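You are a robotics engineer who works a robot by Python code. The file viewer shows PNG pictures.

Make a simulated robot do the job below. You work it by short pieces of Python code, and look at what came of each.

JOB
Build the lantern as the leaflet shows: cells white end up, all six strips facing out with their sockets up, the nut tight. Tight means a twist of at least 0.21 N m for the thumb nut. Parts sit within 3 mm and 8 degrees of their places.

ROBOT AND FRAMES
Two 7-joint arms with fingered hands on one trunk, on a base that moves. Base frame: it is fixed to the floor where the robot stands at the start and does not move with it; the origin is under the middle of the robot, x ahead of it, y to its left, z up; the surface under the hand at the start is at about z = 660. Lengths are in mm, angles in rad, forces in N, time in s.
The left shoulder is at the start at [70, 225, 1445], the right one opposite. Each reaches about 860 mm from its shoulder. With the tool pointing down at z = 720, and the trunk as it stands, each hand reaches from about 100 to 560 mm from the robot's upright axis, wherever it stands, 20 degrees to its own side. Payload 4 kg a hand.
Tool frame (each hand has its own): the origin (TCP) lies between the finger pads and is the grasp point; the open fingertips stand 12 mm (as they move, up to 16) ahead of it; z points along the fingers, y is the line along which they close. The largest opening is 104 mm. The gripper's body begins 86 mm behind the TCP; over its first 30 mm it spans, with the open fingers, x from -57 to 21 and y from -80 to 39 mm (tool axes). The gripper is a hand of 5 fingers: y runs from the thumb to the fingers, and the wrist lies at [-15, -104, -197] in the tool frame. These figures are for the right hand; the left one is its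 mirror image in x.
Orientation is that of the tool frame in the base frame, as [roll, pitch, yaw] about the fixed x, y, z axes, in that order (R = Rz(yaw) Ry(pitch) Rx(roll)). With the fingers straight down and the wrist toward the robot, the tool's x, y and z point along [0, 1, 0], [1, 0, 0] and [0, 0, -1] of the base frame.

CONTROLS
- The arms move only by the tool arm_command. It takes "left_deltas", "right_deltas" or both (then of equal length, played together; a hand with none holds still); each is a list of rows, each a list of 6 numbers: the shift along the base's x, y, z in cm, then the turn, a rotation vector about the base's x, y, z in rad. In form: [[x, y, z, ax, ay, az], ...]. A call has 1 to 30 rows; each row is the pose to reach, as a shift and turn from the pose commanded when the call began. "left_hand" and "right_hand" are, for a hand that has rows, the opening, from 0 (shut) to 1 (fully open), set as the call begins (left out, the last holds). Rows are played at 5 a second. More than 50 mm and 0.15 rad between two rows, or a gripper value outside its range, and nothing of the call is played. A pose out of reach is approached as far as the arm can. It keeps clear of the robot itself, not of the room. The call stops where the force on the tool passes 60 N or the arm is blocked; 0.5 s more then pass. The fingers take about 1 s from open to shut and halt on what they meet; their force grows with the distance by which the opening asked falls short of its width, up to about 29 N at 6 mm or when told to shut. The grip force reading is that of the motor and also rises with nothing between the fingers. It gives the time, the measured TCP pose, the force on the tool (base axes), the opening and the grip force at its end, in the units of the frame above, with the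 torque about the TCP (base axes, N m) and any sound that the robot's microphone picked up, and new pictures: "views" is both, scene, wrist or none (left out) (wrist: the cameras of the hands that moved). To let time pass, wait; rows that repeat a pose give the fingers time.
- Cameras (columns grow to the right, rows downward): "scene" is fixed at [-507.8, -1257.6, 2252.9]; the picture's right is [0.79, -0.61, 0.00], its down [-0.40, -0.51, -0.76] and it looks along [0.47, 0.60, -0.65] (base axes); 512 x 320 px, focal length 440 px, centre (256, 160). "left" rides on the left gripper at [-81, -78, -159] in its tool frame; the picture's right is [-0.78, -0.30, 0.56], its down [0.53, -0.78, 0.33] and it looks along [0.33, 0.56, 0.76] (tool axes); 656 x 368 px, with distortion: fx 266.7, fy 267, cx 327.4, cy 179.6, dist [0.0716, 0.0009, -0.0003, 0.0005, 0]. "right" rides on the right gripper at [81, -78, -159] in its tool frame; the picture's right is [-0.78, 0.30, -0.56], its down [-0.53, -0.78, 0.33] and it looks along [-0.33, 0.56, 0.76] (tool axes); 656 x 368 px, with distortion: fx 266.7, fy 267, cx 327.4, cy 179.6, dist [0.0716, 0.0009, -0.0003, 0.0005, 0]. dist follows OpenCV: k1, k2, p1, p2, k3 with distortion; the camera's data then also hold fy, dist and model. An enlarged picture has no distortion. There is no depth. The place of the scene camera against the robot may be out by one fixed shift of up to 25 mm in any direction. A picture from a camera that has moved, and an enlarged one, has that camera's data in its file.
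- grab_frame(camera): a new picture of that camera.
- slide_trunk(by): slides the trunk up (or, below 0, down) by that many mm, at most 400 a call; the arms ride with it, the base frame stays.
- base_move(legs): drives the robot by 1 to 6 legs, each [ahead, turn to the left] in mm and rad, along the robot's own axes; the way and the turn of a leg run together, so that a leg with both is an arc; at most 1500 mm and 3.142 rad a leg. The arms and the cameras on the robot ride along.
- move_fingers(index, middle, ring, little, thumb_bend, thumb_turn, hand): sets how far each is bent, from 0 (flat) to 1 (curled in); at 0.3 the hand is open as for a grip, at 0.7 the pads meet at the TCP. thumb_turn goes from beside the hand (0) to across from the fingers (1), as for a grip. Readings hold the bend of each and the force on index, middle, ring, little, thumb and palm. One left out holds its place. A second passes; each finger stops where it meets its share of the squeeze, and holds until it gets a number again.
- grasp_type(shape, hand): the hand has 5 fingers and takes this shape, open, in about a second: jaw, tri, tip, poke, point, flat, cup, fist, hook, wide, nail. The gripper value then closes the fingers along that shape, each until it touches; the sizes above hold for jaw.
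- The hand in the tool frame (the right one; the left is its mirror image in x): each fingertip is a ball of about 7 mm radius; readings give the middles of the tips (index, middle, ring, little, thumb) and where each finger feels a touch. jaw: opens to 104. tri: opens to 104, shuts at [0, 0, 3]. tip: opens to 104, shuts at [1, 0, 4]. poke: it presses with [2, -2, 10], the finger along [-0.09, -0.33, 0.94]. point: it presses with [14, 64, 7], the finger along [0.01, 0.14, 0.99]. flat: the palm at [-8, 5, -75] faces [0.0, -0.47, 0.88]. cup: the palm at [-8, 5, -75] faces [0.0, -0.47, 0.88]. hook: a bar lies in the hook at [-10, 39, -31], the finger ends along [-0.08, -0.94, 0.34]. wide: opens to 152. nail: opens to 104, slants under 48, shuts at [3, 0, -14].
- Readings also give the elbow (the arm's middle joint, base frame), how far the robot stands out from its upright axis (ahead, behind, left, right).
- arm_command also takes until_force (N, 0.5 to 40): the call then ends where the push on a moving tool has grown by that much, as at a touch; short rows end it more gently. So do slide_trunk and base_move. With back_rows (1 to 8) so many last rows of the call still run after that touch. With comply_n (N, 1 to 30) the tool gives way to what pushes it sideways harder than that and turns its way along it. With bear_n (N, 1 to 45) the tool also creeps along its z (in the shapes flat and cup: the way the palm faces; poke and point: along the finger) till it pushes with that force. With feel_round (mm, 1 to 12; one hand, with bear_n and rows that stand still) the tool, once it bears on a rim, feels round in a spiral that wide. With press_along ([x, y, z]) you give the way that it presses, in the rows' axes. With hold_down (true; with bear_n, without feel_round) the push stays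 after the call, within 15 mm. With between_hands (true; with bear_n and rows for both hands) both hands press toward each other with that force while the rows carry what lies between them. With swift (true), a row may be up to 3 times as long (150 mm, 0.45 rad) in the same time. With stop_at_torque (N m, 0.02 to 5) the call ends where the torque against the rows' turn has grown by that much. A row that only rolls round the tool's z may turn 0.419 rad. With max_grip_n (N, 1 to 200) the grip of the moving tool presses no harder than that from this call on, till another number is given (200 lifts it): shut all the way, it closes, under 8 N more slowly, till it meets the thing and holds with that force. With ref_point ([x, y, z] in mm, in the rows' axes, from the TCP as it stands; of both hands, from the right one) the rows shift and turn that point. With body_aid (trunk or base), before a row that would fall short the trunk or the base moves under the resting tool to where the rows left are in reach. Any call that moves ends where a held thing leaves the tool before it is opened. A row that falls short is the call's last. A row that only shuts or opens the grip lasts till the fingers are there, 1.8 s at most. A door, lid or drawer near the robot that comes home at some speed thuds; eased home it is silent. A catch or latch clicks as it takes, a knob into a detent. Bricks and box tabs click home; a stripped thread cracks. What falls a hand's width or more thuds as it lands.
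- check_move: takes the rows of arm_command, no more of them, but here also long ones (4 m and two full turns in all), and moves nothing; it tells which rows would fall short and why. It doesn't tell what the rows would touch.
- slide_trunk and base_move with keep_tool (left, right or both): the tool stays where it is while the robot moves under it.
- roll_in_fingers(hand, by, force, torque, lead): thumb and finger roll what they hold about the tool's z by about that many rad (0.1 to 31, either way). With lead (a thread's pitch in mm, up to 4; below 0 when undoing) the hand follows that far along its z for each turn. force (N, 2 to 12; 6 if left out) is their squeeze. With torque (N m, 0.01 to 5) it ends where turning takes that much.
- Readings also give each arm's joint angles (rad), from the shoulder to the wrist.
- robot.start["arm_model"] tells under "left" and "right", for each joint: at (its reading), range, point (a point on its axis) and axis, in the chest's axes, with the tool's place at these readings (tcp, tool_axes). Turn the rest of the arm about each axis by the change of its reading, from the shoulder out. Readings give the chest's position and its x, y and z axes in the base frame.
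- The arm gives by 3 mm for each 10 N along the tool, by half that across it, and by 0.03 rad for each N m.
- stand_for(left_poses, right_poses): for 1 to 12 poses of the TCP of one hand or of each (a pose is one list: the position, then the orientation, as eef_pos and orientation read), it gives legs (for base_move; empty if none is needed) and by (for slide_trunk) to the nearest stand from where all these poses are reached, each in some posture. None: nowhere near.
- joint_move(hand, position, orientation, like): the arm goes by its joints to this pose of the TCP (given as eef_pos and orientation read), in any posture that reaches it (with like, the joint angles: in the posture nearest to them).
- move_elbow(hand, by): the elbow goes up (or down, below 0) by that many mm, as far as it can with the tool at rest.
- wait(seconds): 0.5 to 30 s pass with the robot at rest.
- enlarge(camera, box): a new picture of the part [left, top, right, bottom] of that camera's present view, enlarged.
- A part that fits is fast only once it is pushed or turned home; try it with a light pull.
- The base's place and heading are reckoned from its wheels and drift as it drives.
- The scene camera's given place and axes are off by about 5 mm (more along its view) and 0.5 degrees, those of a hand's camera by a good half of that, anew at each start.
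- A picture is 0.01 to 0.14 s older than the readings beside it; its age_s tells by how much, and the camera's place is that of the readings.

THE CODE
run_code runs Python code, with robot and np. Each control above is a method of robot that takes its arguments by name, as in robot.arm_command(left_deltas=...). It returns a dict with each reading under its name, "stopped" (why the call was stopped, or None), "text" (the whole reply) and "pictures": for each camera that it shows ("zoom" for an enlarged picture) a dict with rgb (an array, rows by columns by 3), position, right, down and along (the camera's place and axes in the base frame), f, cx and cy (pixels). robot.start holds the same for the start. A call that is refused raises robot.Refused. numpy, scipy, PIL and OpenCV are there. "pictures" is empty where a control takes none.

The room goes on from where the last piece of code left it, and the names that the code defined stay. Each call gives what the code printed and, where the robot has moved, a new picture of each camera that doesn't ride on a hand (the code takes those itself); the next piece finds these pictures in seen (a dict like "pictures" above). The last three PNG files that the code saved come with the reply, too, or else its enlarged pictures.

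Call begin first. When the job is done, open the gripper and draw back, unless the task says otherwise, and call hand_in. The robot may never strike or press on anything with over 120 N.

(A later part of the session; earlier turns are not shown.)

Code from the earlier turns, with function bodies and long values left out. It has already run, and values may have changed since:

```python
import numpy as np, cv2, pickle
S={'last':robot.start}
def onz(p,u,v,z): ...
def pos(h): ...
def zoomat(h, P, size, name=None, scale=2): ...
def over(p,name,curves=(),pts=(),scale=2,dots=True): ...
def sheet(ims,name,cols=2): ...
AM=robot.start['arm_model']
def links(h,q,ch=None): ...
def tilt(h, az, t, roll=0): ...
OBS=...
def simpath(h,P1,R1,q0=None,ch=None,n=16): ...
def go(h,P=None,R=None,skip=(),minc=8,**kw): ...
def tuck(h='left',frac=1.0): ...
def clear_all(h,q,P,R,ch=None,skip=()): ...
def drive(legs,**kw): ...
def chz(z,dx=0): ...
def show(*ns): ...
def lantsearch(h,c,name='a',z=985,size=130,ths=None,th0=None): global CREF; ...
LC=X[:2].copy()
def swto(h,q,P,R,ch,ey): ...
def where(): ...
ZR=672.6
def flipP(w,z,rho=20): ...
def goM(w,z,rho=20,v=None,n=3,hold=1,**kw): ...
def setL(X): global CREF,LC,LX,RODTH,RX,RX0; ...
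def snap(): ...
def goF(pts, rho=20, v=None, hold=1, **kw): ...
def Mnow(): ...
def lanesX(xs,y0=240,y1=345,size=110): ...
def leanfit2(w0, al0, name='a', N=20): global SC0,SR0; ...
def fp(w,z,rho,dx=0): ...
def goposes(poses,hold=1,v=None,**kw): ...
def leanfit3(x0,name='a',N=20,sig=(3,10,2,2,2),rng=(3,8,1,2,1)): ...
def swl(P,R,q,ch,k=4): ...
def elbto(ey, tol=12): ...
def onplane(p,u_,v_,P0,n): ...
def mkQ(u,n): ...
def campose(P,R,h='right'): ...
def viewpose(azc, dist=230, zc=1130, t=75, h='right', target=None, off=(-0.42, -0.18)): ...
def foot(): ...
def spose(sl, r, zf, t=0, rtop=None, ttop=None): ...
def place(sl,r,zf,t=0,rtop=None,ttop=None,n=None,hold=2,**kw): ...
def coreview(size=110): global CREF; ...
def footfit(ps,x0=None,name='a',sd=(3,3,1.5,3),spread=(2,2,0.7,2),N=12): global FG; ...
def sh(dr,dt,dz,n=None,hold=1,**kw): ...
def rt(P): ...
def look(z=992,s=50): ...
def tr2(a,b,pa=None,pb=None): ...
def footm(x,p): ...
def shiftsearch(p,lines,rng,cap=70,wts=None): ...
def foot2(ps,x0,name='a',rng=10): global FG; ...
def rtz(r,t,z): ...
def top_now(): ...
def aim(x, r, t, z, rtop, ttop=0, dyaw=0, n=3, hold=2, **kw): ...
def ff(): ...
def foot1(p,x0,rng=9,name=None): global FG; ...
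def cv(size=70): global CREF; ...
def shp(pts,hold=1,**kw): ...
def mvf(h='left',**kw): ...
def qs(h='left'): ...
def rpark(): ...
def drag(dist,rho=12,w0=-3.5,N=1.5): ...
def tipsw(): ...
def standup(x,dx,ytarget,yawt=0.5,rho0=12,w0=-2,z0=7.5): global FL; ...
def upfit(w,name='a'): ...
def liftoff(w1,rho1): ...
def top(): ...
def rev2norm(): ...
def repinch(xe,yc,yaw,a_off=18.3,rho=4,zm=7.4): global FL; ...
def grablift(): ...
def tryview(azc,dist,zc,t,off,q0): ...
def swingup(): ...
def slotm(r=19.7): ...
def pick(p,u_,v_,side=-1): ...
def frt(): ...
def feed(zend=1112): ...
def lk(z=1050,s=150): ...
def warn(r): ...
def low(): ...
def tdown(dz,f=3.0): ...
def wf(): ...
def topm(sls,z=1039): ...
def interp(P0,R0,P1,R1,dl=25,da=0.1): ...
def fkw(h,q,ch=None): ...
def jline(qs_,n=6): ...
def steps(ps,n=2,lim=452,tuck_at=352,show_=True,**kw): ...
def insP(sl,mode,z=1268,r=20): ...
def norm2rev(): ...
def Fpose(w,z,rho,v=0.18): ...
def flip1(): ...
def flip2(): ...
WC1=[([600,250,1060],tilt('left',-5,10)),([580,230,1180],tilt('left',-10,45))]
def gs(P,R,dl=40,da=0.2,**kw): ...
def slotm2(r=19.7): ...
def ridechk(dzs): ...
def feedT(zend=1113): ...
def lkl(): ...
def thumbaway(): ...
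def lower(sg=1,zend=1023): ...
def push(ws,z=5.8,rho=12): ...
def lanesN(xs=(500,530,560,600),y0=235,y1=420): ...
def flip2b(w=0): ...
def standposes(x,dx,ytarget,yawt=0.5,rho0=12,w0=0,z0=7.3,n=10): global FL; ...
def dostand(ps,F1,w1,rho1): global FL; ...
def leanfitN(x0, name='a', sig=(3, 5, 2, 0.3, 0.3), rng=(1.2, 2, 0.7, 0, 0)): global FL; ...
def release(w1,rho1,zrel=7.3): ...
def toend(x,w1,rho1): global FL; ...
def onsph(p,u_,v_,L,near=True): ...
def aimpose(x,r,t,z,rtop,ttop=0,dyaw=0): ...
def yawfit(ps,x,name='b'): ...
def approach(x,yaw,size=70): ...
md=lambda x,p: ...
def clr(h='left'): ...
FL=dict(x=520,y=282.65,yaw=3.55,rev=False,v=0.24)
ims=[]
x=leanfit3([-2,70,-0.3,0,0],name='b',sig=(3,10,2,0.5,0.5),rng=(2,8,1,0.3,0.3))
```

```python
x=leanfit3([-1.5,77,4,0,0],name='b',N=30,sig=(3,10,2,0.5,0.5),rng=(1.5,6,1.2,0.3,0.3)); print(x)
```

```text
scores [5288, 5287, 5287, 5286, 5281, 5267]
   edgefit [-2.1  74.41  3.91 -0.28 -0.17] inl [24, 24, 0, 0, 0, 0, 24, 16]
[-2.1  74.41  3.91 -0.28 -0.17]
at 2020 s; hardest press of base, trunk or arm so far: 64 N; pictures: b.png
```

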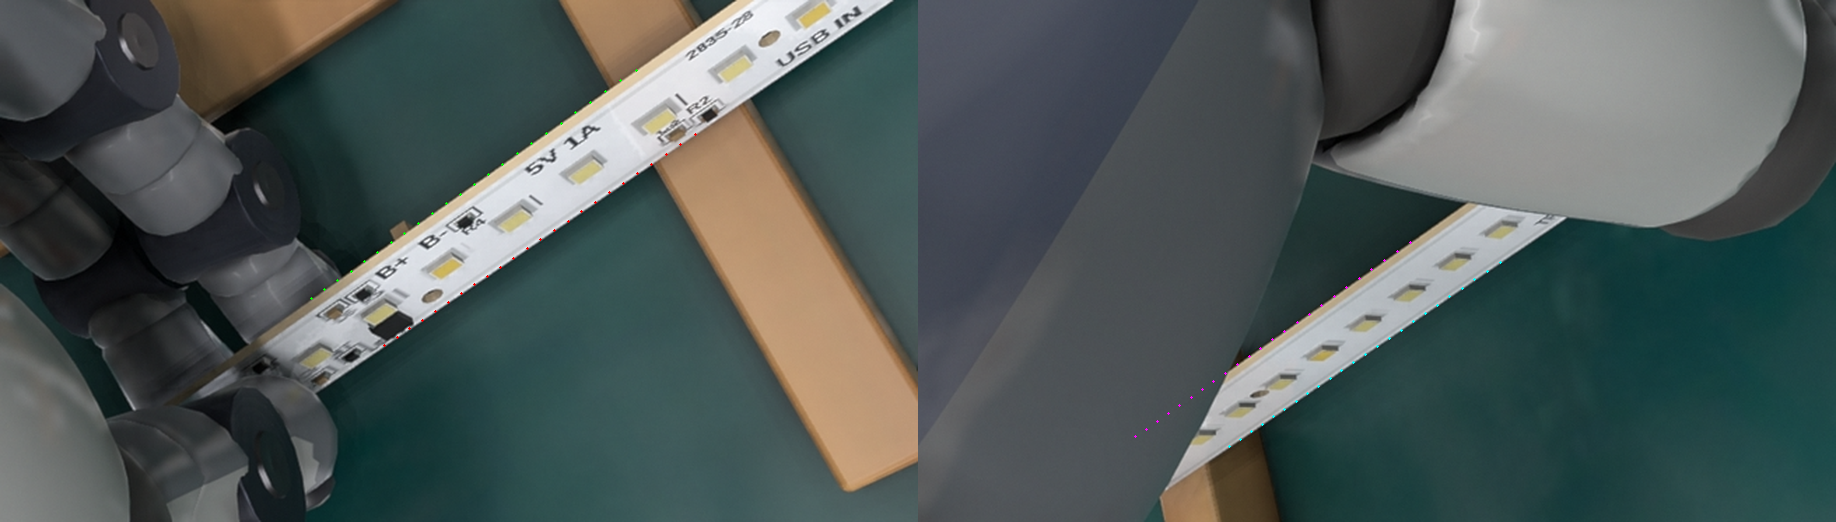

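```python
ps,F1,w1,rho1=standposes(x,13,328); print(F1,w1,rho1)
q=np.array(S['last']['left_joint angles'])
for P,R in ps[1::3]:
    sp=simpath('left',P,R,q,None,3); q=sp[-1][0]; print(P.round(),{k:round(v) for k,v in clear_all('left',q,P,R).items() if v<50})
dostand(ps,F1,w1,rho1); clr()
x=leanfitN([w1,90,0.5-FL['yaw'],0,0]); print(x,FL)
```

```text
{'x': 533, 'y': 282.65, 'yaw': np.float64(-3.406812099974423), 'rev': False, 'v': 0.24} 45.35000000000002 -3.5906561334067106
[520. 283. 687.] {'core': 39, 'strips': 39, 'table': 12}
[524. 297. 687.] {'core': 37, 'strips': 37, 'table': 12}
[528. 310. 687.] {'core': 36, 'strips': 36, 'table': 13}
[534. 323. 687.] {'core': 35, 'strips': 36, 'table': 13}
[536. 328. 684.] {'core': 35, 'strips': 35, 'table': 10}
     [226.9, 337.9, 909.9] [0.356, 0.379, -0.532, 1.428, -0.038, -1.798, 1.946] out 414.0
   F [[52.1, 7.5], [50.9, 7.5]] T [38.4  7.8] ff [1.7, 2.7, 0.1, 0.0, 4.4, 0.0] F [-0.05 -0.06  0.16]
     [233.7, 337.2, 914.7] [0.387, 0.391, -0.597, 1.36, -0.12, -1.766, 1.922] out 419.0
   F [[50.2, 8.8], [49.2, 8.9]] T [36.5  9. ] ff [1.7, 2.6, 0.0, 0.0, 4.3, 0.1] F [-0.01  0.45 -0.09]
   F [[51.0, 9.0], [50.0, 8.9]] T [38.   8.3] ff [1.7, 3.0, 0.1, 0.1, 4.6, 0.0] F [-0.35  0.23  1.34]
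{'rod': 53, 'cells': 73, 'core': 33, 'strips': 33, 'table': 10, 'wall': 55}
   scores [5093, 5093, 5093, 5092, 5092, 5092]
   edgefit [-0.7  90.44  3.97 -0.01 -0.08] inl [23, 24, 0, 0, 0, 0, 24, 13]
[44.65 90.44  3.97 -0.01 -0.08] {'x': 533, 'y': 282.65, 'yaw': np.float64(-3.406812099974423), 'rev': False, 'v': 0.24}
at 2026 s; hardest press of base, trunk or arm so far: 64 N; pictures: scene, a.png
```

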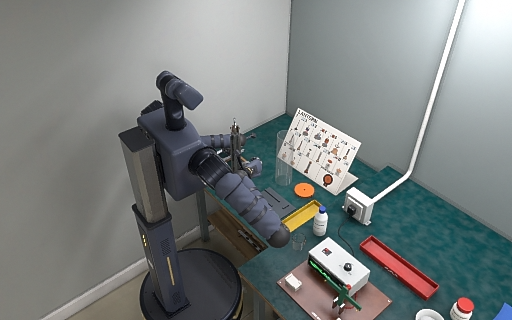

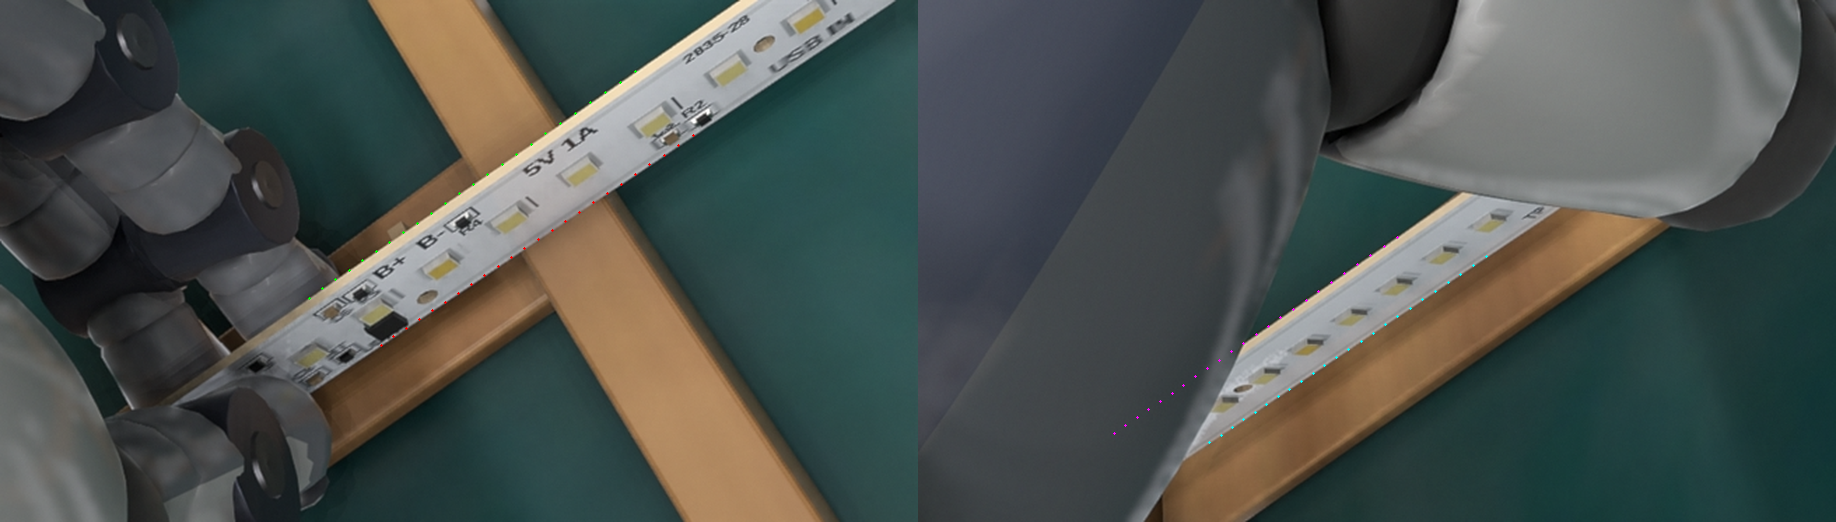

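```python
release(w1,rho1); x=leanfitN([x[0],90,x[2],0,0]); print(x)
```

```text
F [[55.1, 7.5], [56.4, 7.4]] T [31.6  7.5] ff [0.1, 0.1, 0.0, 0.1, 0.0, 0.0] F [ 0.   -0.13  0.25]
   scores [5110, 5110, 5110, 5110, 5110, 5110]
   edgefit [-0.14 90.32  4.47  0.   -0.16] inl [23, 24, 0, 0, 0, 0, 24, 13]
[44.51 90.32  4.47  0.   -0.16]
at 2029 s; hardest press of base, trunk or arm so far: 64 N; pictures: scene, a.png
```

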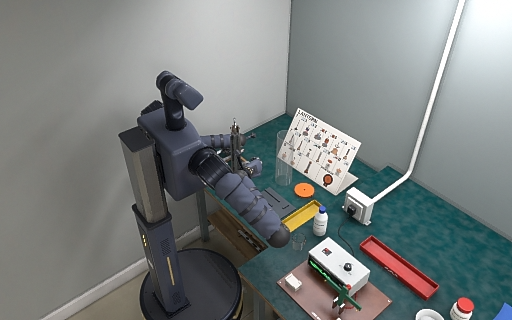

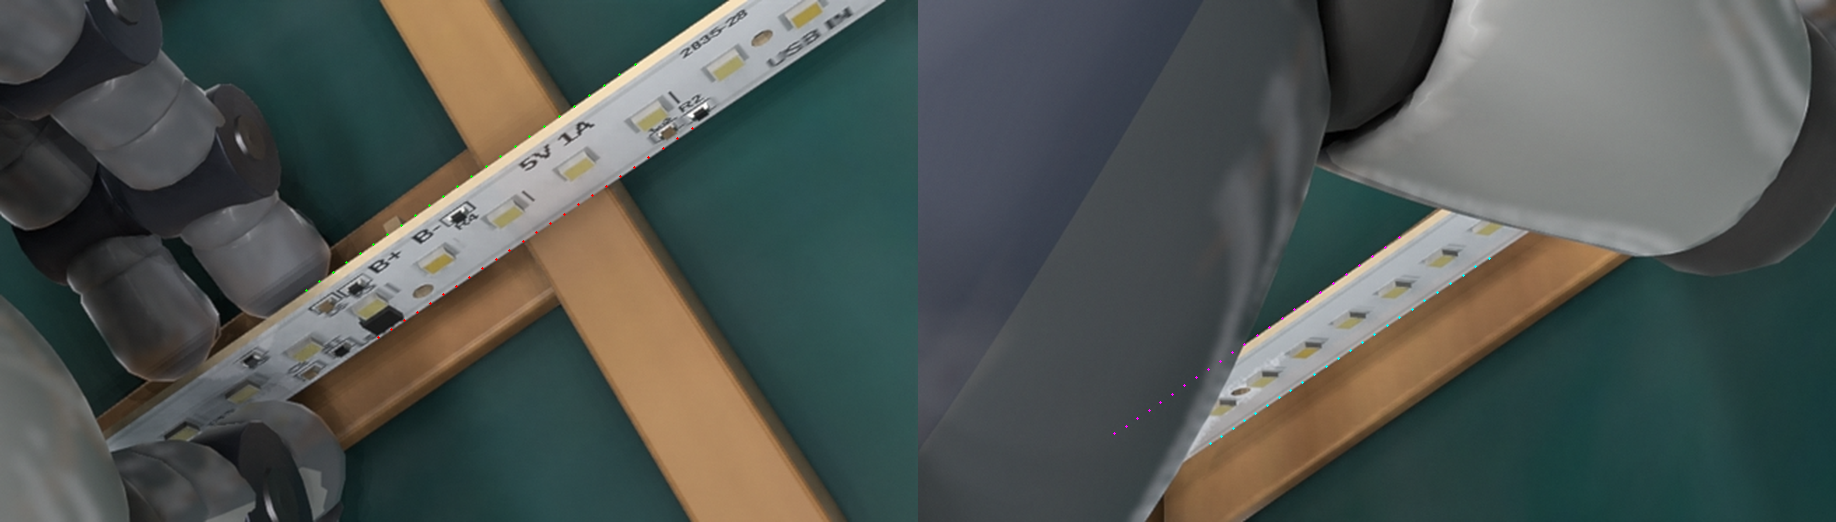

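```python
pe=toend(x,w1,rho1); print(FL); sheet([over(pe,None,[],scale=1.4)],'a'); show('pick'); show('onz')
```

```text
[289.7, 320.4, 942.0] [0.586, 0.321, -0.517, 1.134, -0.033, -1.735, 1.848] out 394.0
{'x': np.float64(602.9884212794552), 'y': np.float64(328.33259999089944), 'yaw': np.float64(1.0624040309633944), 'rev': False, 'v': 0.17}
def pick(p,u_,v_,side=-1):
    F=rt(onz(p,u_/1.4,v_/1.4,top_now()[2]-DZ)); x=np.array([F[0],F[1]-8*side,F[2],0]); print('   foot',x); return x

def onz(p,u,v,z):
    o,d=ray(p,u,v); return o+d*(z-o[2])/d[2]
at 2033 s; hardest press of base, trunk or arm so far: 64 N; pictures: scene, a.png
```

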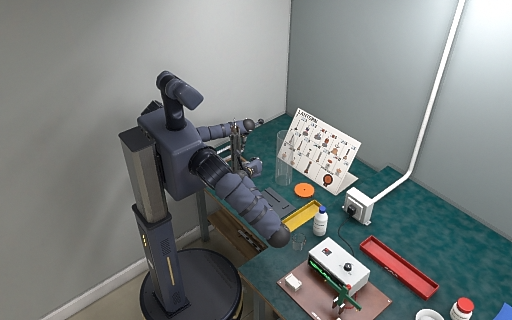

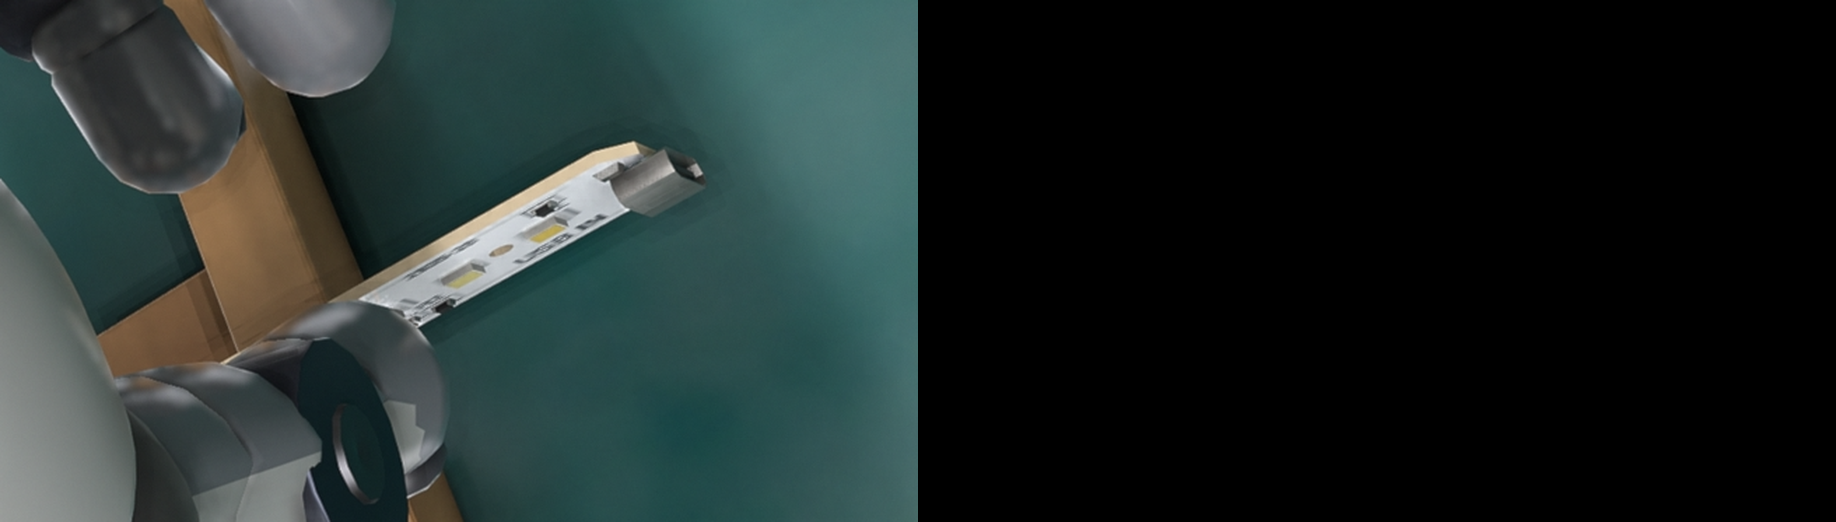

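```python
H=onz(pe,501/1.4,251/1.4,ZR+8); print(H); ims=[]
repinch(H[0]+18.3-1.2,FL['y']+0.6,FL['yaw'],rho=3,zm=7.8); sheet(ims,'a')
```

```text
[606.94 327.88 680.6 ]
   F [[12.3, 6.9], [13.4, 6.1]] T [-17.1   9.4] ff [0.1, 0.0, 0.0, 0.0, 0.1, 0.1] F [ 0.41 -0.09  0.05]
(array([13.67,  6.68]), array([-16.23,   9.53]))
at 2036 s; hardest press of base, trunk or arm so far: 64 N; pictures: scene, a.png
```

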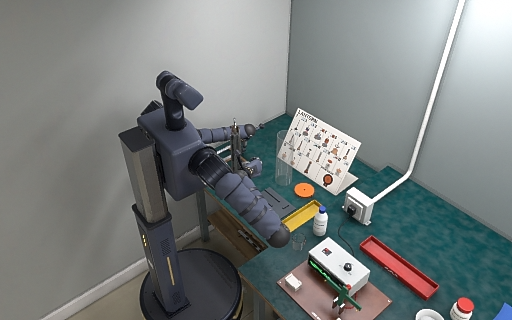

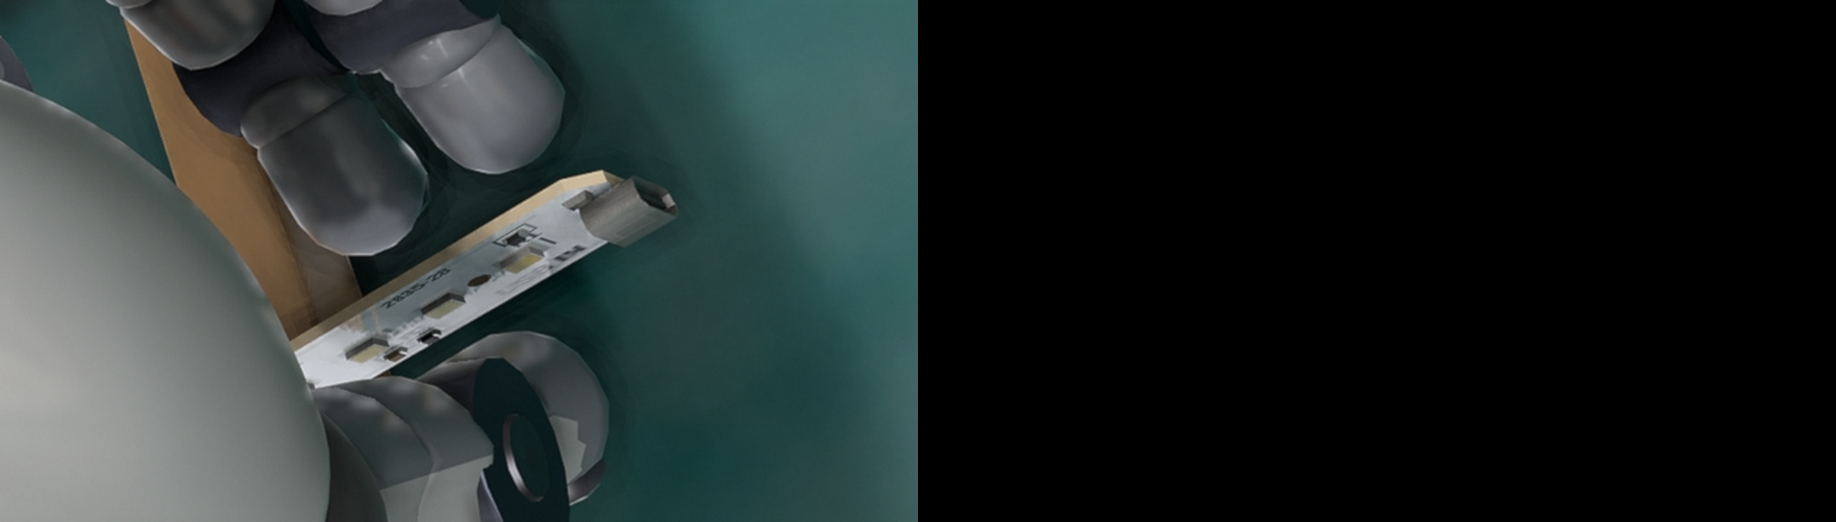

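```python
ims=[]; grablift(); ff(); qs(); sheet(ims,'a')
```

```text
F [[5.4, 7.5], [5.1, 7.2]] T [-8.1  7.6] ff [3.0, 2.8, 0.0, 0.2, 5.8, 0.0] F [-0.13  0.17  0.29]
   F [[5.5, 7.5], [5.2, 7.0]] T [-8.1  8. ] ff [4.6, 4.3, 0.0, 0.0, 9.1, 0.1] F [ 0.07 -0.09  0.14]
   tips [[-8.9, 6.3, 3.5], [8.8, 6.0, 4.0]] [-0.5, -7.3, 3.6] touch [[-9.2, 1.4, 4.3], [9.9, -0.4, 3.6], None, None, [0.3, -1.5, 4.5]] ff [4.6, 4.3, 0.0, 0.0, 9.1, 0.1]
   tips [[-8.9, 6.3, 3.5], [8.8, 6.0, 4.0]] [-0.5, -7.3, 3.6] touch [[-8.8, 0.7, 3.8], [8.9, 0.9, 3.1], None, None, [0.5, -0.9, 3.8]] ff [4.7, 4.2, 0.1, 0.1, 9.0, 0.1]
    ff [4.7, 4.2, 0.1, 0.1, 9.0, 0.1] F [-0.18 -0.2   0.06] top [   9.4 -266.7  725.2]
     [295.0, 320.4, 944.6] [0.604, 0.332, -0.538, 1.155, -0.026, -1.765, 1.85] out 398.0
at 2041 s; hardest press of base, trunk or arm so far: 64 N; pictures: scene, a.png
```

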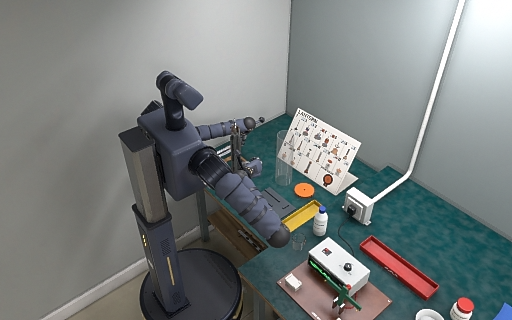

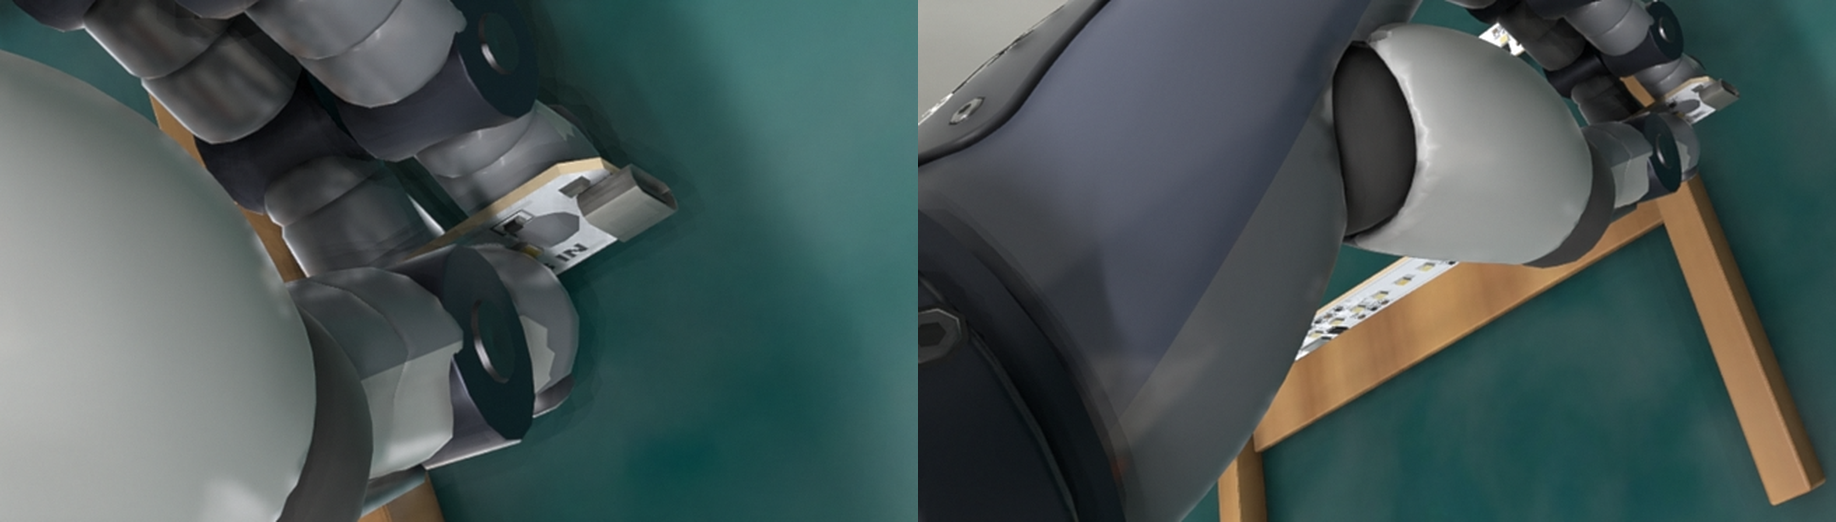

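```python
top(); tuck('left'); qs(); print(WC1)
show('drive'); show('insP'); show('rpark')
```

```text
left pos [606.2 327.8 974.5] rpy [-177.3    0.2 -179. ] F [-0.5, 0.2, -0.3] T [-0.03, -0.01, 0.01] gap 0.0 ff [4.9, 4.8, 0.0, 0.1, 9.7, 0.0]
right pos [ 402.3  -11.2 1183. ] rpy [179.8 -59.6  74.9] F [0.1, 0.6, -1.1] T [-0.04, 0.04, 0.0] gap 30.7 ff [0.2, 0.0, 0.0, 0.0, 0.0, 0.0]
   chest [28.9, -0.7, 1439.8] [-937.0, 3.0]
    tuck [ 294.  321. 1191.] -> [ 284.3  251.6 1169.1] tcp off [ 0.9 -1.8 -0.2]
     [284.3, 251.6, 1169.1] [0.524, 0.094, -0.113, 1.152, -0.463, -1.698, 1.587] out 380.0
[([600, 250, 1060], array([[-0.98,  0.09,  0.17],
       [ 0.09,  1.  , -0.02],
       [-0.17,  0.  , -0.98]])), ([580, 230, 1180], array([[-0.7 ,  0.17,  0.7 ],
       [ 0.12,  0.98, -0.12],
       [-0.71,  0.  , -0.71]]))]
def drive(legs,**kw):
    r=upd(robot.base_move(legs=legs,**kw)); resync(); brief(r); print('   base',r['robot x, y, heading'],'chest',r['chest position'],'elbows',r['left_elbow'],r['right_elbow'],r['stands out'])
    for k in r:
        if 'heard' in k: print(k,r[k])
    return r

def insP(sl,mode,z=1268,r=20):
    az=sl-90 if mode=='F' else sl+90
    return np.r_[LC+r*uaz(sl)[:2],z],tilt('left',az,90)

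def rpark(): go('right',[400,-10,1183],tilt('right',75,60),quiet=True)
at 2046 s; hardest press of base, trunk or arm so far: 64 N; pictures: scene
```

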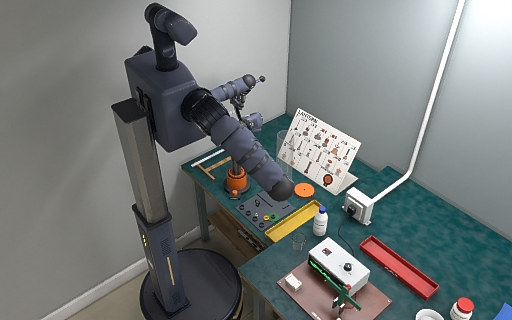

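```python
for P,R in WC1: gs(P,R)
ff(); drive([[-150,0]]); ff()
```

```text
[258.8, 221.8, 1152.1] [0.442, 0.012, -0.236, 1.539, -0.574, -1.848, 1.562] out 308.0
     [195.0, 285.7, 1133.8] [0.239, 0.208, -0.384, 2.122, -0.536, -1.696, 1.855] out 352.0
    ff [4.4, 4.5, 0.1, 0.1, 8.9, 0.1] F [-0.5  0.7 -0.4] top [ -40.7 -177.8 1177.4]
left pos [ 433.4  231.4 1179.7] rpy [179.5  44.9 169.5] F [-1.0, -0.6, 0.4] T [-0.01, -0.02, -0.03] gap 0.0 ff [4.4, 4.5, 0.0, 0.1, 8.8, 0.0]
right pos [ 256.9  -10.5 1183.1] rpy [179.6 -59.5  75.4] F [0.6, 0.3, -0.4] T [0.0, -0.01, 0.05] gap 30.7 ff [0.0, 0.1, 0.0, 0.0, 0.0, 0.0]
   base [-116.9, 2.6, 0.002] chest [-114.9, 0.4, 1441.1] elbows [50.5, 288.7, 1130.6] [65.4, -462.8, 1236.9] [570.0, 270.0, 352.0, 531.0]
    ff [4.4, 4.5, 0.0, 0.1, 8.8, 0.0] F [-1.  -0.6  0.4] top [  68.1  -79.7 1177.2]
at 2054 s; hardest press of base, trunk or arm so far: 64 N; pictures: scene
```

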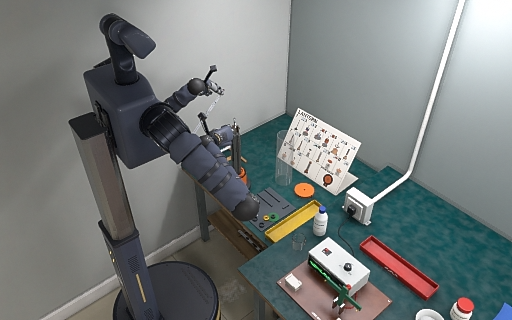

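```python
q0=np.array(S['last']['right_joint angles']); OBS['strips']=(*LC,27,660,1043)
for a in [(250,170,1210,48,(-0.45,0.1)),(240,170,1210,48,(-0.45,0.1)),(230,170,1210,48,(-0.45,0.1)),(250,275,1025,90,(-0.36,0.03)),(235,275,1025,90,(-0.36,0.03))]:
    P,R,i,q,e,k,c=tryview(*a,q0); print(a,P.round(),np.round(i,2),'err',np.round(e,2),k,round(c),q.round(2))
PVS=viewpose(245,170,1210,48,off=(-0.45,0.1))[:2]
sp=simpath('right',*PVS,q0,None,8); print([round(min(clear_all('right',s[0],s[2],s[3]).values())) for s in sp])
go('right',*PVS,quiet=True); X=lantsearch('right',LC,size=110,ths=[14,17.6,21])
```

```text
(250, 170, 1210, 48, (-0.45, 0.1)) [ 447.   36. 1043.] [454.    -0.34   0.22] err 0.0 core 52 [ 1.01  0.52 -1.64  1.5   0.33 -0.29  1.93]
(240, 170, 1210, 48, (-0.45, 0.1)) [ 431.   35. 1043.] [444.    -0.34   0.22] err 0.0 core 52 [ 0.82  0.53 -1.45  1.64  0.1  -0.55  2.06]
(230, 170, 1210, 48, (-0.45, 0.1)) [ 416.   37. 1043.] [434.    -0.34   0.22] err 0.0 core 52 [ 0.68  0.5  -1.35  1.74 -0.09 -0.79  2.18]
(250, 275, 1025, 90, (-0.36, 0.03)) [405.  33. 944.] [454.    -0.35   0.02] err 0.0 core 52 [ 0.39  0.03 -0.47  0.53 -0.69  0.96  2.25]
(235, 275, 1025, 90, (-0.36, 0.03)) [381.  43. 944.] [439.    -0.35   0.02] err 0.0 core 52 [ 0.07 -0.14 -0.08  0.89 -1.    0.78  2.24]
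[206, 180, 155, 131, 110, 91, 71, 57, 52]
[(np.float32(21.3), [433.0, 127.7, 1004.2, 17.7]), (np.float32(21.3), [433.0, 127.7, 1004.2, 17.7]), (np.float32(21.3), [433.0, 127.8, 1004.2, 17.7]), (np.float32(21.3), [433.0, 127.8, 1004.2, 17.7]), (np.float32(21.3), [433.0, 127.8, 1004.2, 17.7])]
   edgefit [ 433.    127.75 1004.22   17.67] inl [24, 24, 24, 6, 6, 16, 24, 22, 6, 6, 24, 22]
at 2056 s; hardest press of base, trunk or arm so far: 64 N; pictures: scene, a.png
```

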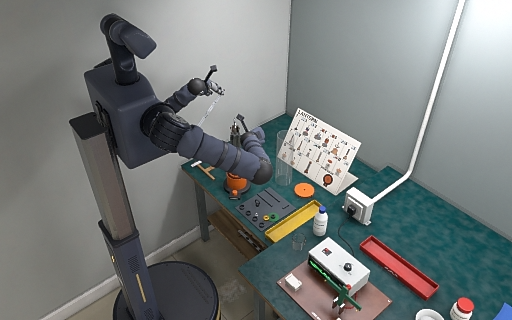

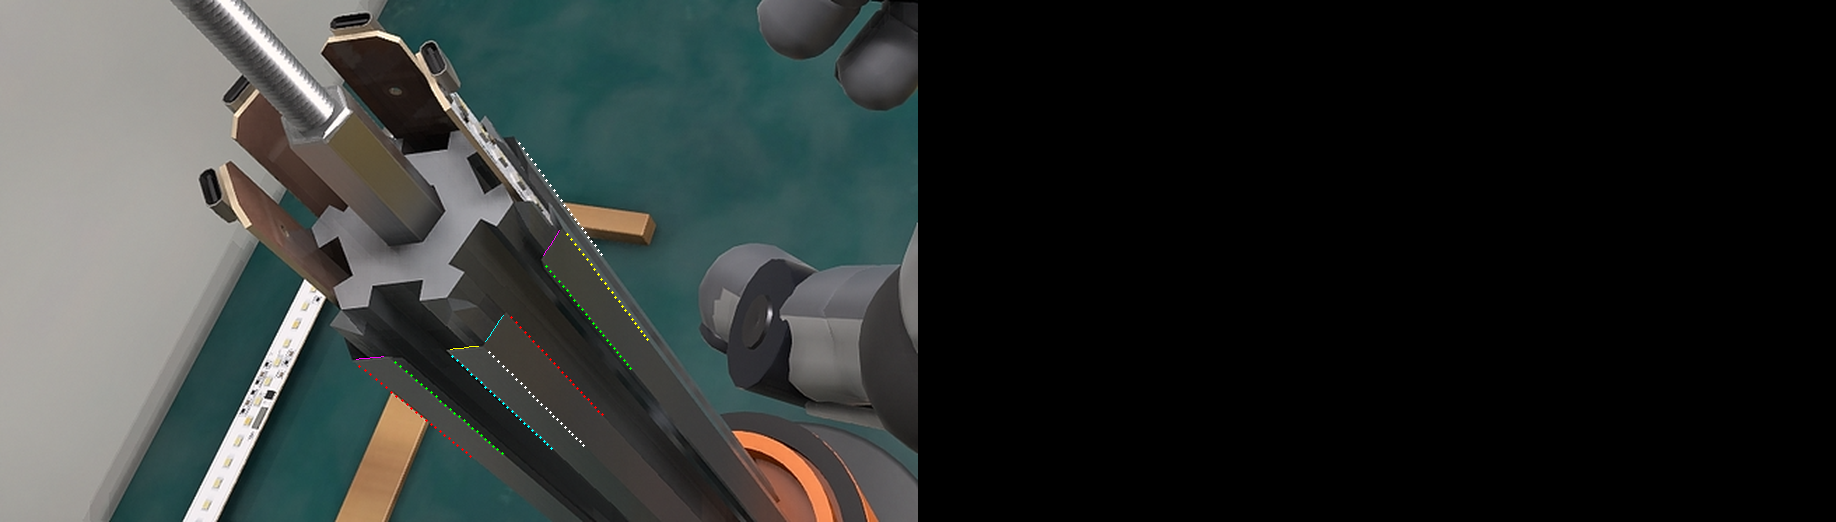

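```python
setL([433.0,127.75,1004.3,17.7]); SL=197.7; OBS['strips']=(*LC,27,660,1043)
WE=[([410,190,1260],tilt('left',-35,70)),insP(SL,'T',1285,70),insP(SL,'T',1275,24),insP(SL,'T',1243,20)]
q=np.array(S['last']['left_joint angles'])
for P,R in WE:
    sp=simpath('left',P,R,q,None,6); q=sp[-1][0]; print(np.round(P),round(sp[-1][1],2),links('left',q)[1].round(),q.round(2),{k:round(v) for k,v in clear_all('left',q,np.array(P),R).items() if v<70},'foot',rt(np.array(P)+R[:,0]*267))
```

```text
[ 410  190 1260] 0.0 [ -21.  353. 1138.] [ 0.02  0.41 -0.26  2.39 -0.21 -1.13  1.94] {'wall': 34} foot [  58.3 -138.9 1009.1]
[ 366.  106. 1285.] 0.0 [ -29.  453. 1202.] [-0.01  0.78 -0.35  2.27  0.37 -0.29  1.94] {'wall': -66} foot [  70.   -0. 1018.]
[ 410.  120. 1275.] 0.0 [   4.  461. 1215.] [ 0.14  0.82 -0.44  2.11  0.44 -0.2   1.94] {'wall': -74} foot [  24.   -0. 1008.]
[ 414.  122. 1243.] 0.0 [   0.  455. 1209.] [ 0.12  0.8  -0.48  2.03  0.42 -0.11  1.91] {'wall': -68} foot [ 20.  -0. 976.]
at 2056 s; hardest press of base, trunk or arm so far: 64 N; pictures: none, as the robot has not moved
```

```python
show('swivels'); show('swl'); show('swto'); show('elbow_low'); print([j['range'] for j in robot.start['arm_model']['left']['joints']] if 'joints' in robot.start['arm_model']['left'] else robot.start['arm_model']['left'].keys()); qs()
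```

```text
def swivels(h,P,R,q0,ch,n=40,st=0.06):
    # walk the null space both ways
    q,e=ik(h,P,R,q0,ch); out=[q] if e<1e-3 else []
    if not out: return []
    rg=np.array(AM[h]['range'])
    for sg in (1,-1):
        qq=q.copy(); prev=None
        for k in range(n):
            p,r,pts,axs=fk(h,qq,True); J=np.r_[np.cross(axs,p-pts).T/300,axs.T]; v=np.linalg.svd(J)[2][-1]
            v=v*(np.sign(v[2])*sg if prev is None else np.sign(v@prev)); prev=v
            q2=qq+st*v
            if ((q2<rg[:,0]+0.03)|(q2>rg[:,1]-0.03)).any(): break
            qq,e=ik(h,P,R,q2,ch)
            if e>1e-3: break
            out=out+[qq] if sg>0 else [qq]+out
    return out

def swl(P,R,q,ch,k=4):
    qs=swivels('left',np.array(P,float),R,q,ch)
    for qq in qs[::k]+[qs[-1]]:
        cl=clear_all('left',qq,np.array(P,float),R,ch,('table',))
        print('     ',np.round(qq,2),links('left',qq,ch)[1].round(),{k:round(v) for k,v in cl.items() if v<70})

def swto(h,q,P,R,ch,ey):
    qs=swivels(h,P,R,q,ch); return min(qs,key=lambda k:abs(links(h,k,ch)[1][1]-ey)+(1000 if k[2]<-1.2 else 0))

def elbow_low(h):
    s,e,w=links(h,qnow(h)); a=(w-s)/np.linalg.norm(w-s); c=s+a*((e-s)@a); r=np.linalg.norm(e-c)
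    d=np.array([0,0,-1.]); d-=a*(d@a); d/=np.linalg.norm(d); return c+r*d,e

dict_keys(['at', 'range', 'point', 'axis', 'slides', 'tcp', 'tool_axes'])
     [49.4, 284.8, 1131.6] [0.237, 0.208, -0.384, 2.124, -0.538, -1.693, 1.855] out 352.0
at 2056 s; hardest press of base, trunk or arm so far: 64 N; pictures: none, as the robot has not moved
```

```python
print(np.round(AM['left']['range'],2).tolist()); ch=chz(S['last']['chest position'][2])
q=np.array(S['last']['left_joint angles'])
for P,R in WE+[insP(257.7,'T',1275,24),insP(257.7,'T',1243,20)]:
    sp=simpath('left',P,R,q,None,6); q=sp[-1][0]; print(np.round(P)); swl(P,R,q,ch,5); q=swto('left',q,np.array(P,float),R,ch,300)
```

```text
[[-1.15, 2.97], [-0.4, 2.57], [-2.57, 2.57], [0.03, 2.51], [-2.86, 2.86], [-2.01, 2.01], [-3.0, 3.0]]
[ 410  190 1260]
      [ 1.    1.09 -1.48  2.39 -0.22 -1.37  2.96] [ 100.  508. 1351.] {'wall': -118}
      [ 0.81  1.07 -1.27  2.39 -0.23 -1.34  2.87] [  86.  505. 1325.] {'wall': -116}
      [ 0.63  1.03 -1.07  2.39 -0.24 -1.32  2.76] [  71.  499. 1297.] {'wall': -110}
      [ 0.46  0.96 -0.87  2.39 -0.25 -1.29  2.64] [  54.  487. 1267.] {'wall': -99}
      [ 0.3   0.87 -0.68  2.39 -0.25 -1.26  2.5 ] [  35.  469. 1233.] {'wall': -81}
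      [ 0.18  0.74 -0.51  2.39 -0.24 -1.22  2.33] [  15.  440. 1198.] {'wall': -53}
      [ 0.08  0.58 -0.38  2.39 -0.23 -1.17  2.14] [  -4.  401. 1164.] {'wall': -14}
      [ 0.02  0.41 -0.26  2.39 -0.21 -1.13  1.94] [ -21.  353. 1138.] {'wall': 34}
      [-0.02  0.23 -0.16  2.39 -0.18 -1.09  1.73] [ -33.  299. 1119.] {}
      [-0.04  0.05 -0.07  2.39 -0.14 -1.06  1.51] [ -40.  242. 1111.] {}
      [-0.05 -0.13  0.02  2.39 -0.09 -1.04  1.29] [ -42.  184. 1113.] {}
      [-0.04 -0.3   0.1   2.39 -0.04 -1.03  1.07] [ -38.  128. 1125.] {}
      [-0.03 -0.34  0.12  2.39 -0.03 -1.03  1.03] [ -37.  118. 1129.] {}
[ 366.  106. 1285.]
      [ 0.2   1.02 -0.66  2.27 -0.49 -0.31  2.95] [   6.  500. 1265.] {'wall': -113}
      [ 0.13  0.97 -0.57  2.27 -0.32 -0.28  2.74] [  -3.  491. 1250.] {'wall': -104}
      [ 0.08  0.92 -0.5   2.27 -0.14 -0.27  2.53] [ -11.  482. 1236.] {'wall': -95}
      [ 0.05  0.87 -0.44  2.27  0.05 -0.27  2.31] [ -18.  472. 1223.] {'wall': -86}
      [ 0.01  0.82 -0.38  2.27  0.24 -0.27  2.09] [ -25.  461. 1211.] {'wall': -75}
      [-0.02  0.76 -0.33  2.27  0.42 -0.3   1.87] [ -32.  448. 1198.] {'wall': -62}
      [-0.05  0.69 -0.27  2.27  0.6  -0.33  1.65] [ -39.  432. 1183.] {'wall': -46}
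      [-0.08  0.6  -0.2   2.27  0.76 -0.4   1.44] [ -47.  409. 1166.] {'wall': -23}
      [-0.1   0.48 -0.12  2.27  0.9  -0.49  1.24] [ -55.  376. 1147.] {'wall': 10}
      [-0.11  0.33 -0.04  2.27  0.98 -0.62  1.06] [ -61.  331. 1128.] {'wall': 55}
      [-0.11  0.15  0.06  2.27  1.03 -0.78  0.9 ] [ -62.  277. 1115.] {}
      [-0.09 -0.03  0.16  2.27  1.04 -0.95  0.77] [ -56.  218. 1111.] {}
      [-0.05 -0.22  0.27  2.27  1.02 -1.12  0.65] [ -43.  160. 1117.] {}
      [-0.   -0.36  0.36  2.27  0.99 -1.25  0.56] [ -29.  117. 1130.] {}
[ 410.  120. 1275.]
      [ 0.22  0.91 -0.57  2.11 -0.07 -0.18  2.52] [  16.  480. 1240.] {'wall': -92}
      [ 0.19  0.88 -0.52  2.11  0.12 -0.18  2.3 ] [  12.  474. 1231.] {'wall': -86}
      [ 0.16  0.85 -0.47  2.11  0.31 -0.19  2.08] [   8.  466. 1222.] {'wall': -79}
      [ 0.13  0.81 -0.42  2.11  0.51 -0.21  1.86] [   3.  458. 1212.] {'wall': -71}
      [ 0.1   0.75 -0.37  2.11  0.69 -0.24  1.64] [  -3.  446. 1199.] {'wall': -59}
      [ 0.07  0.68 -0.29  2.11  0.86 -0.3   1.43] [  -9.  429. 1183.] {'wall': -42}
      [ 0.03  0.57 -0.2   2.11  0.99 -0.39  1.22] [ -17.  401. 1163.] {'wall': -15}
      [ 0.01  0.43 -0.1   2.11  1.07 -0.53  1.04] [ -24.  361. 1141.] {'wall': 25}
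      [ 0.    0.26  0.01  2.11  1.1  -0.69  0.9 ] [ -26.  310. 1123.] {}
      [ 0.01  0.08  0.13  2.11  1.09 -0.86  0.77] [ -22.  254. 1113.] {}
      [ 0.05 -0.1   0.24  2.11  1.06 -1.03  0.66] [ -12.  197. 1114.] {}
      [ 0.1  -0.27  0.37  2.11  1.01 -1.19  0.55] [   5.  143. 1125.] {}
      [ 0.15 -0.37  0.45  2.11  0.98 -1.29  0.49] [  17.  114. 1136.] {}
[ 414.  122. 1243.]
      [ 0.15  0.84 -0.53  2.03  0.06 -0.1   2.3 ] [   5.  463. 1218.] {'wall': -76}
      [ 0.13  0.82 -0.5   2.03  0.26 -0.11  2.08] [   3.  459. 1213.] {'wall': -72}
      [ 0.12  0.8  -0.47  2.03  0.46 -0.12  1.87] [  -0.  454. 1208.] {'wall': -67}
      [ 0.1   0.77 -0.44  2.03  0.66 -0.13  1.65] [  -4.  448. 1201.] {'wall': -61}
      [ 0.08  0.73 -0.39  2.03  0.85 -0.17  1.43] [  -9.  439. 1192.] {'wall': -52}
      [ 0.04  0.67 -0.32  2.03  1.03 -0.22  1.21] [ -15.  424. 1179.] {'wall': -37}
      [ 0.01  0.56 -0.23  2.03  1.15 -0.33  1.01] [ -24.  396. 1159.] {'wall': -10}
      [-0.02  0.41 -0.11  2.03  1.21 -0.48  0.85] [ -33.  354. 1137.] {'wall': 32}
      [-0.03  0.23  0.02  2.03  1.21 -0.65  0.73] [ -36.  302. 1120.] {}
      [-0.02  0.05  0.14  2.03  1.18 -0.83  0.63] [ -32.  246. 1112.] {}
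      [ 0.02 -0.12  0.26  2.03  1.13 -1.    0.53] [ -21.  190. 1114.] {}
      [ 0.08 -0.29  0.4   2.03  1.07 -1.17  0.44] [  -4.  139. 1125.] {}
      [ 0.11 -0.35  0.45  2.03  1.04 -1.23  0.4 ] [   5.  120. 1132.] {}
[ 428.  104. 1275.]
      [ 0.75  0.44 -1.35  2.06 -0.79 -1.89  2.96] [ 165.  349. 1219.] {'wall': 42}
      [ 0.59  0.4  -1.18  2.06 -0.9  -1.77  2.85] [ 134.  336. 1187.] {'wall': 54}
      [ 0.44  0.33 -1.03  2.06 -1.01 -1.64  2.75] [  99.  315. 1159.] {}
      [ 0.3   0.23 -0.88  2.06 -1.1  -1.49  2.67] [  63.  286. 1135.] {}
      [ 0.18  0.11 -0.74  2.06 -1.18 -1.32  2.59] [  26.  249. 1120.] {}
      [ 0.06 -0.03 -0.62  2.06 -1.26 -1.14  2.52] [  -9.  205. 1114.] {}
      [-0.03 -0.18 -0.5   2.06 -1.34 -0.96  2.46] [ -40.  157. 1118.] {}
      [-0.12 -0.35 -0.4   2.06 -1.41 -0.76  2.41] [ -64.  106. 1134.] {}
      [-0.13 -0.38 -0.38  2.06 -1.43 -0.73  2.41] [ -68.   96. 1138.] {}
[ 429.  108. 1243.]
      [ 0.58  0.43 -1.24  2.   -0.91 -1.76  2.96] [ 129.  344. 1188.] {'wall': 45}
      [ 0.43  0.37 -1.08  2.   -1.01 -1.63  2.87] [  94.  327. 1160.] {'wall': 62}
      [ 0.29  0.28 -0.92  2.   -1.11 -1.48  2.78] [  58.  301. 1137.] {}
      [ 0.16  0.17 -0.77  2.   -1.2  -1.32  2.71] [  21.  267. 1121.] {}
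      [ 0.05  0.04 -0.64  2.   -1.29 -1.15  2.65] [ -13.  226. 1112.] {}
      [-0.05 -0.11 -0.52  2.   -1.37 -0.97  2.6 ] [ -44.  179. 1114.] {}
      [-0.13 -0.27 -0.4   2.   -1.46 -0.78  2.56] [ -68.  129. 1126.] {}
      [-0.16 -0.34 -0.36  2.   -1.49 -0.7   2.55] [ -76.  109. 1133.] {}
at 2056 s; hardest press of base, trunk or arm so far: 64 N; pictures: none, as the robot has not moved
```

```python
tuck('left'); qs()
gs(*WE[0],dl=25,da=0.12,tuck_at=315); tuck('left'); qs()
gs(*WE[1],dl=20,da=0.08,tuck_at=310); tuck('left'); qs(); ff()
p=dict(zoomat('right',rtz(50,0,1010),200)); sheet([over(p,None,slotm2(),scale=1.4)],'a')
```

```text
tuck [  48.  286. 1130.] -> [  36.9  256.  1123.3] tcp off [-0.8  0.   0.7]
     [36.9, 256.0, 1123.3] [0.199, 0.112, -0.312, 2.124, -0.599, -1.632, 1.765] out 316.0
    tuck [  -4.  314. 1126.] -> [ -14.5  281.9 1117.8] tcp off [-0.2 -0.3 -0.5]
     [-30.9, 313.9, 1122.7] [-0.017, 0.284, -0.187, 2.393, -0.19, -1.103, 1.782] out 377.0
    tuck [ -30.  314. 1124.] -> [ -35.   285.8 1114.3] tcp off [ 0.2 -0.5  0.9]
     [-35.0, 285.8, 1114.3] [-0.03, 0.192, -0.138, 2.391, -0.169, -1.087, 1.672] out 344.0
    tuck [ -46.  312. 1123.] -> [ -50.4  286.  1116.8] tcp off [ 0.   0.2 -0.7]
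    tuck [ -58.  313. 1123.] -> [ -58.   283.5 1114. ] tcp off [ 1.  -0.7 -0.7]
    tuck [ -63.  320. 1126.] -> [ -65.8  294.  1118.7] tcp off [ 0.9 -1.2  0. ]
    tuck [ -65.  323. 1127.] -> [ -63.4  229.7 1109.4] tcp off [0.9 0.4 0.5]
     [-62.8, 286.3, 1117.9] [-0.117, 0.19, 0.038, 2.267, 1.021, -0.745, 0.925] out 345.0
    tuck [ -63.  288. 1118.] -> [ -60.8  257.5 1108.7] tcp off [ 0.6 -2.2  0.1]
     [-60.8, 257.5, 1108.7] [-0.11, 0.096, 0.089, 2.269, 1.031, -0.831, 0.855] out 326.0
    ff [4.2, 4.3, 0.1, 0.0, 8.6, 0.0] F [-0.2 -0.2 -0.2] top [  69.1    3.7 1284.9]
at 2076 s; hardest press of base, trunk or arm so far: 64 N; pictures: scene, a.png
```

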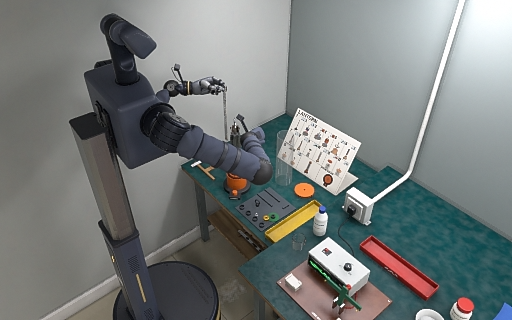

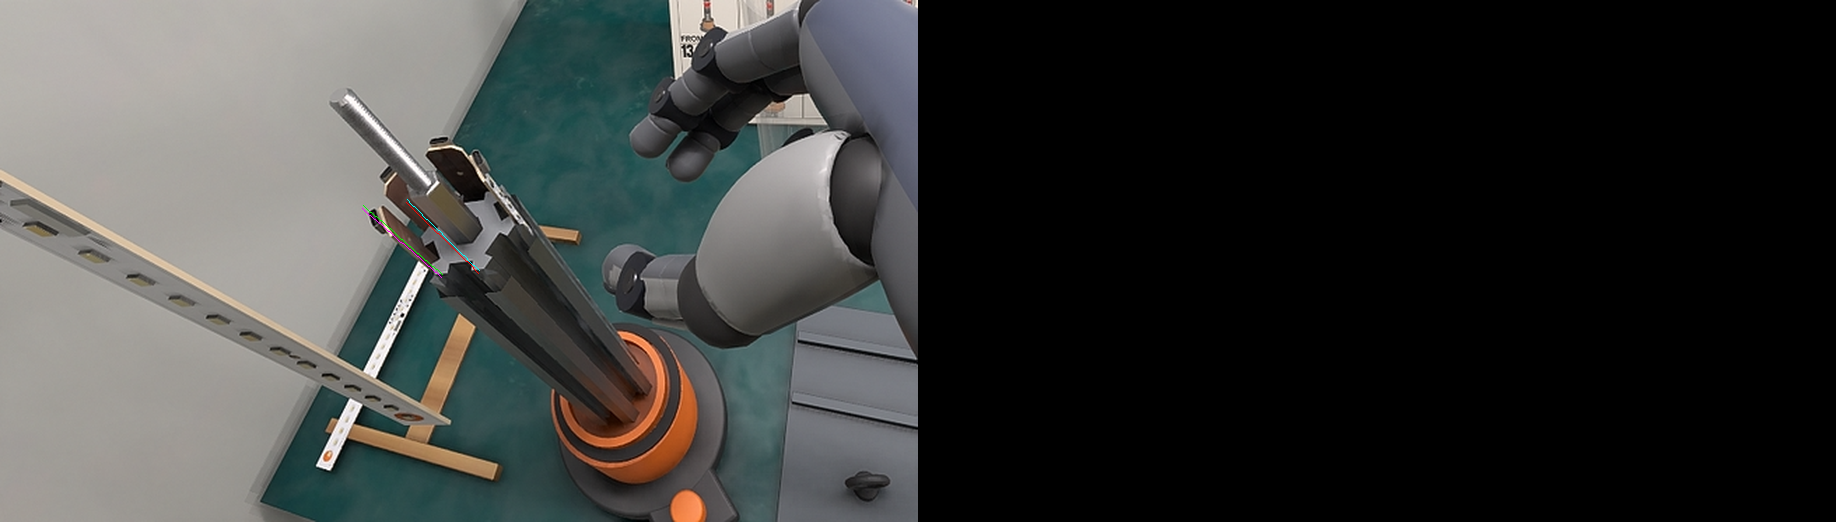

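```python
DZ=264.3; ims=[]; x=pick(p,451,423,side=1)
p=dict(zoomat('right',rtz(*x[:3]),70)); x=foot1(p,x[:2],rng=5)
sheet(ims,'a')
```

```text
foot [  78.3    8.6 1020.6    0. ]
   foot [  78.3    9.8 1020.6    0.8] score 521 top [  69.1    3.7 1284.9] [4.2, 4.3, 0.1, 0.0, 8.6, 0.0]
at 2076 s; hardest press of base, trunk or arm so far: 64 N; pictures: a.png
```

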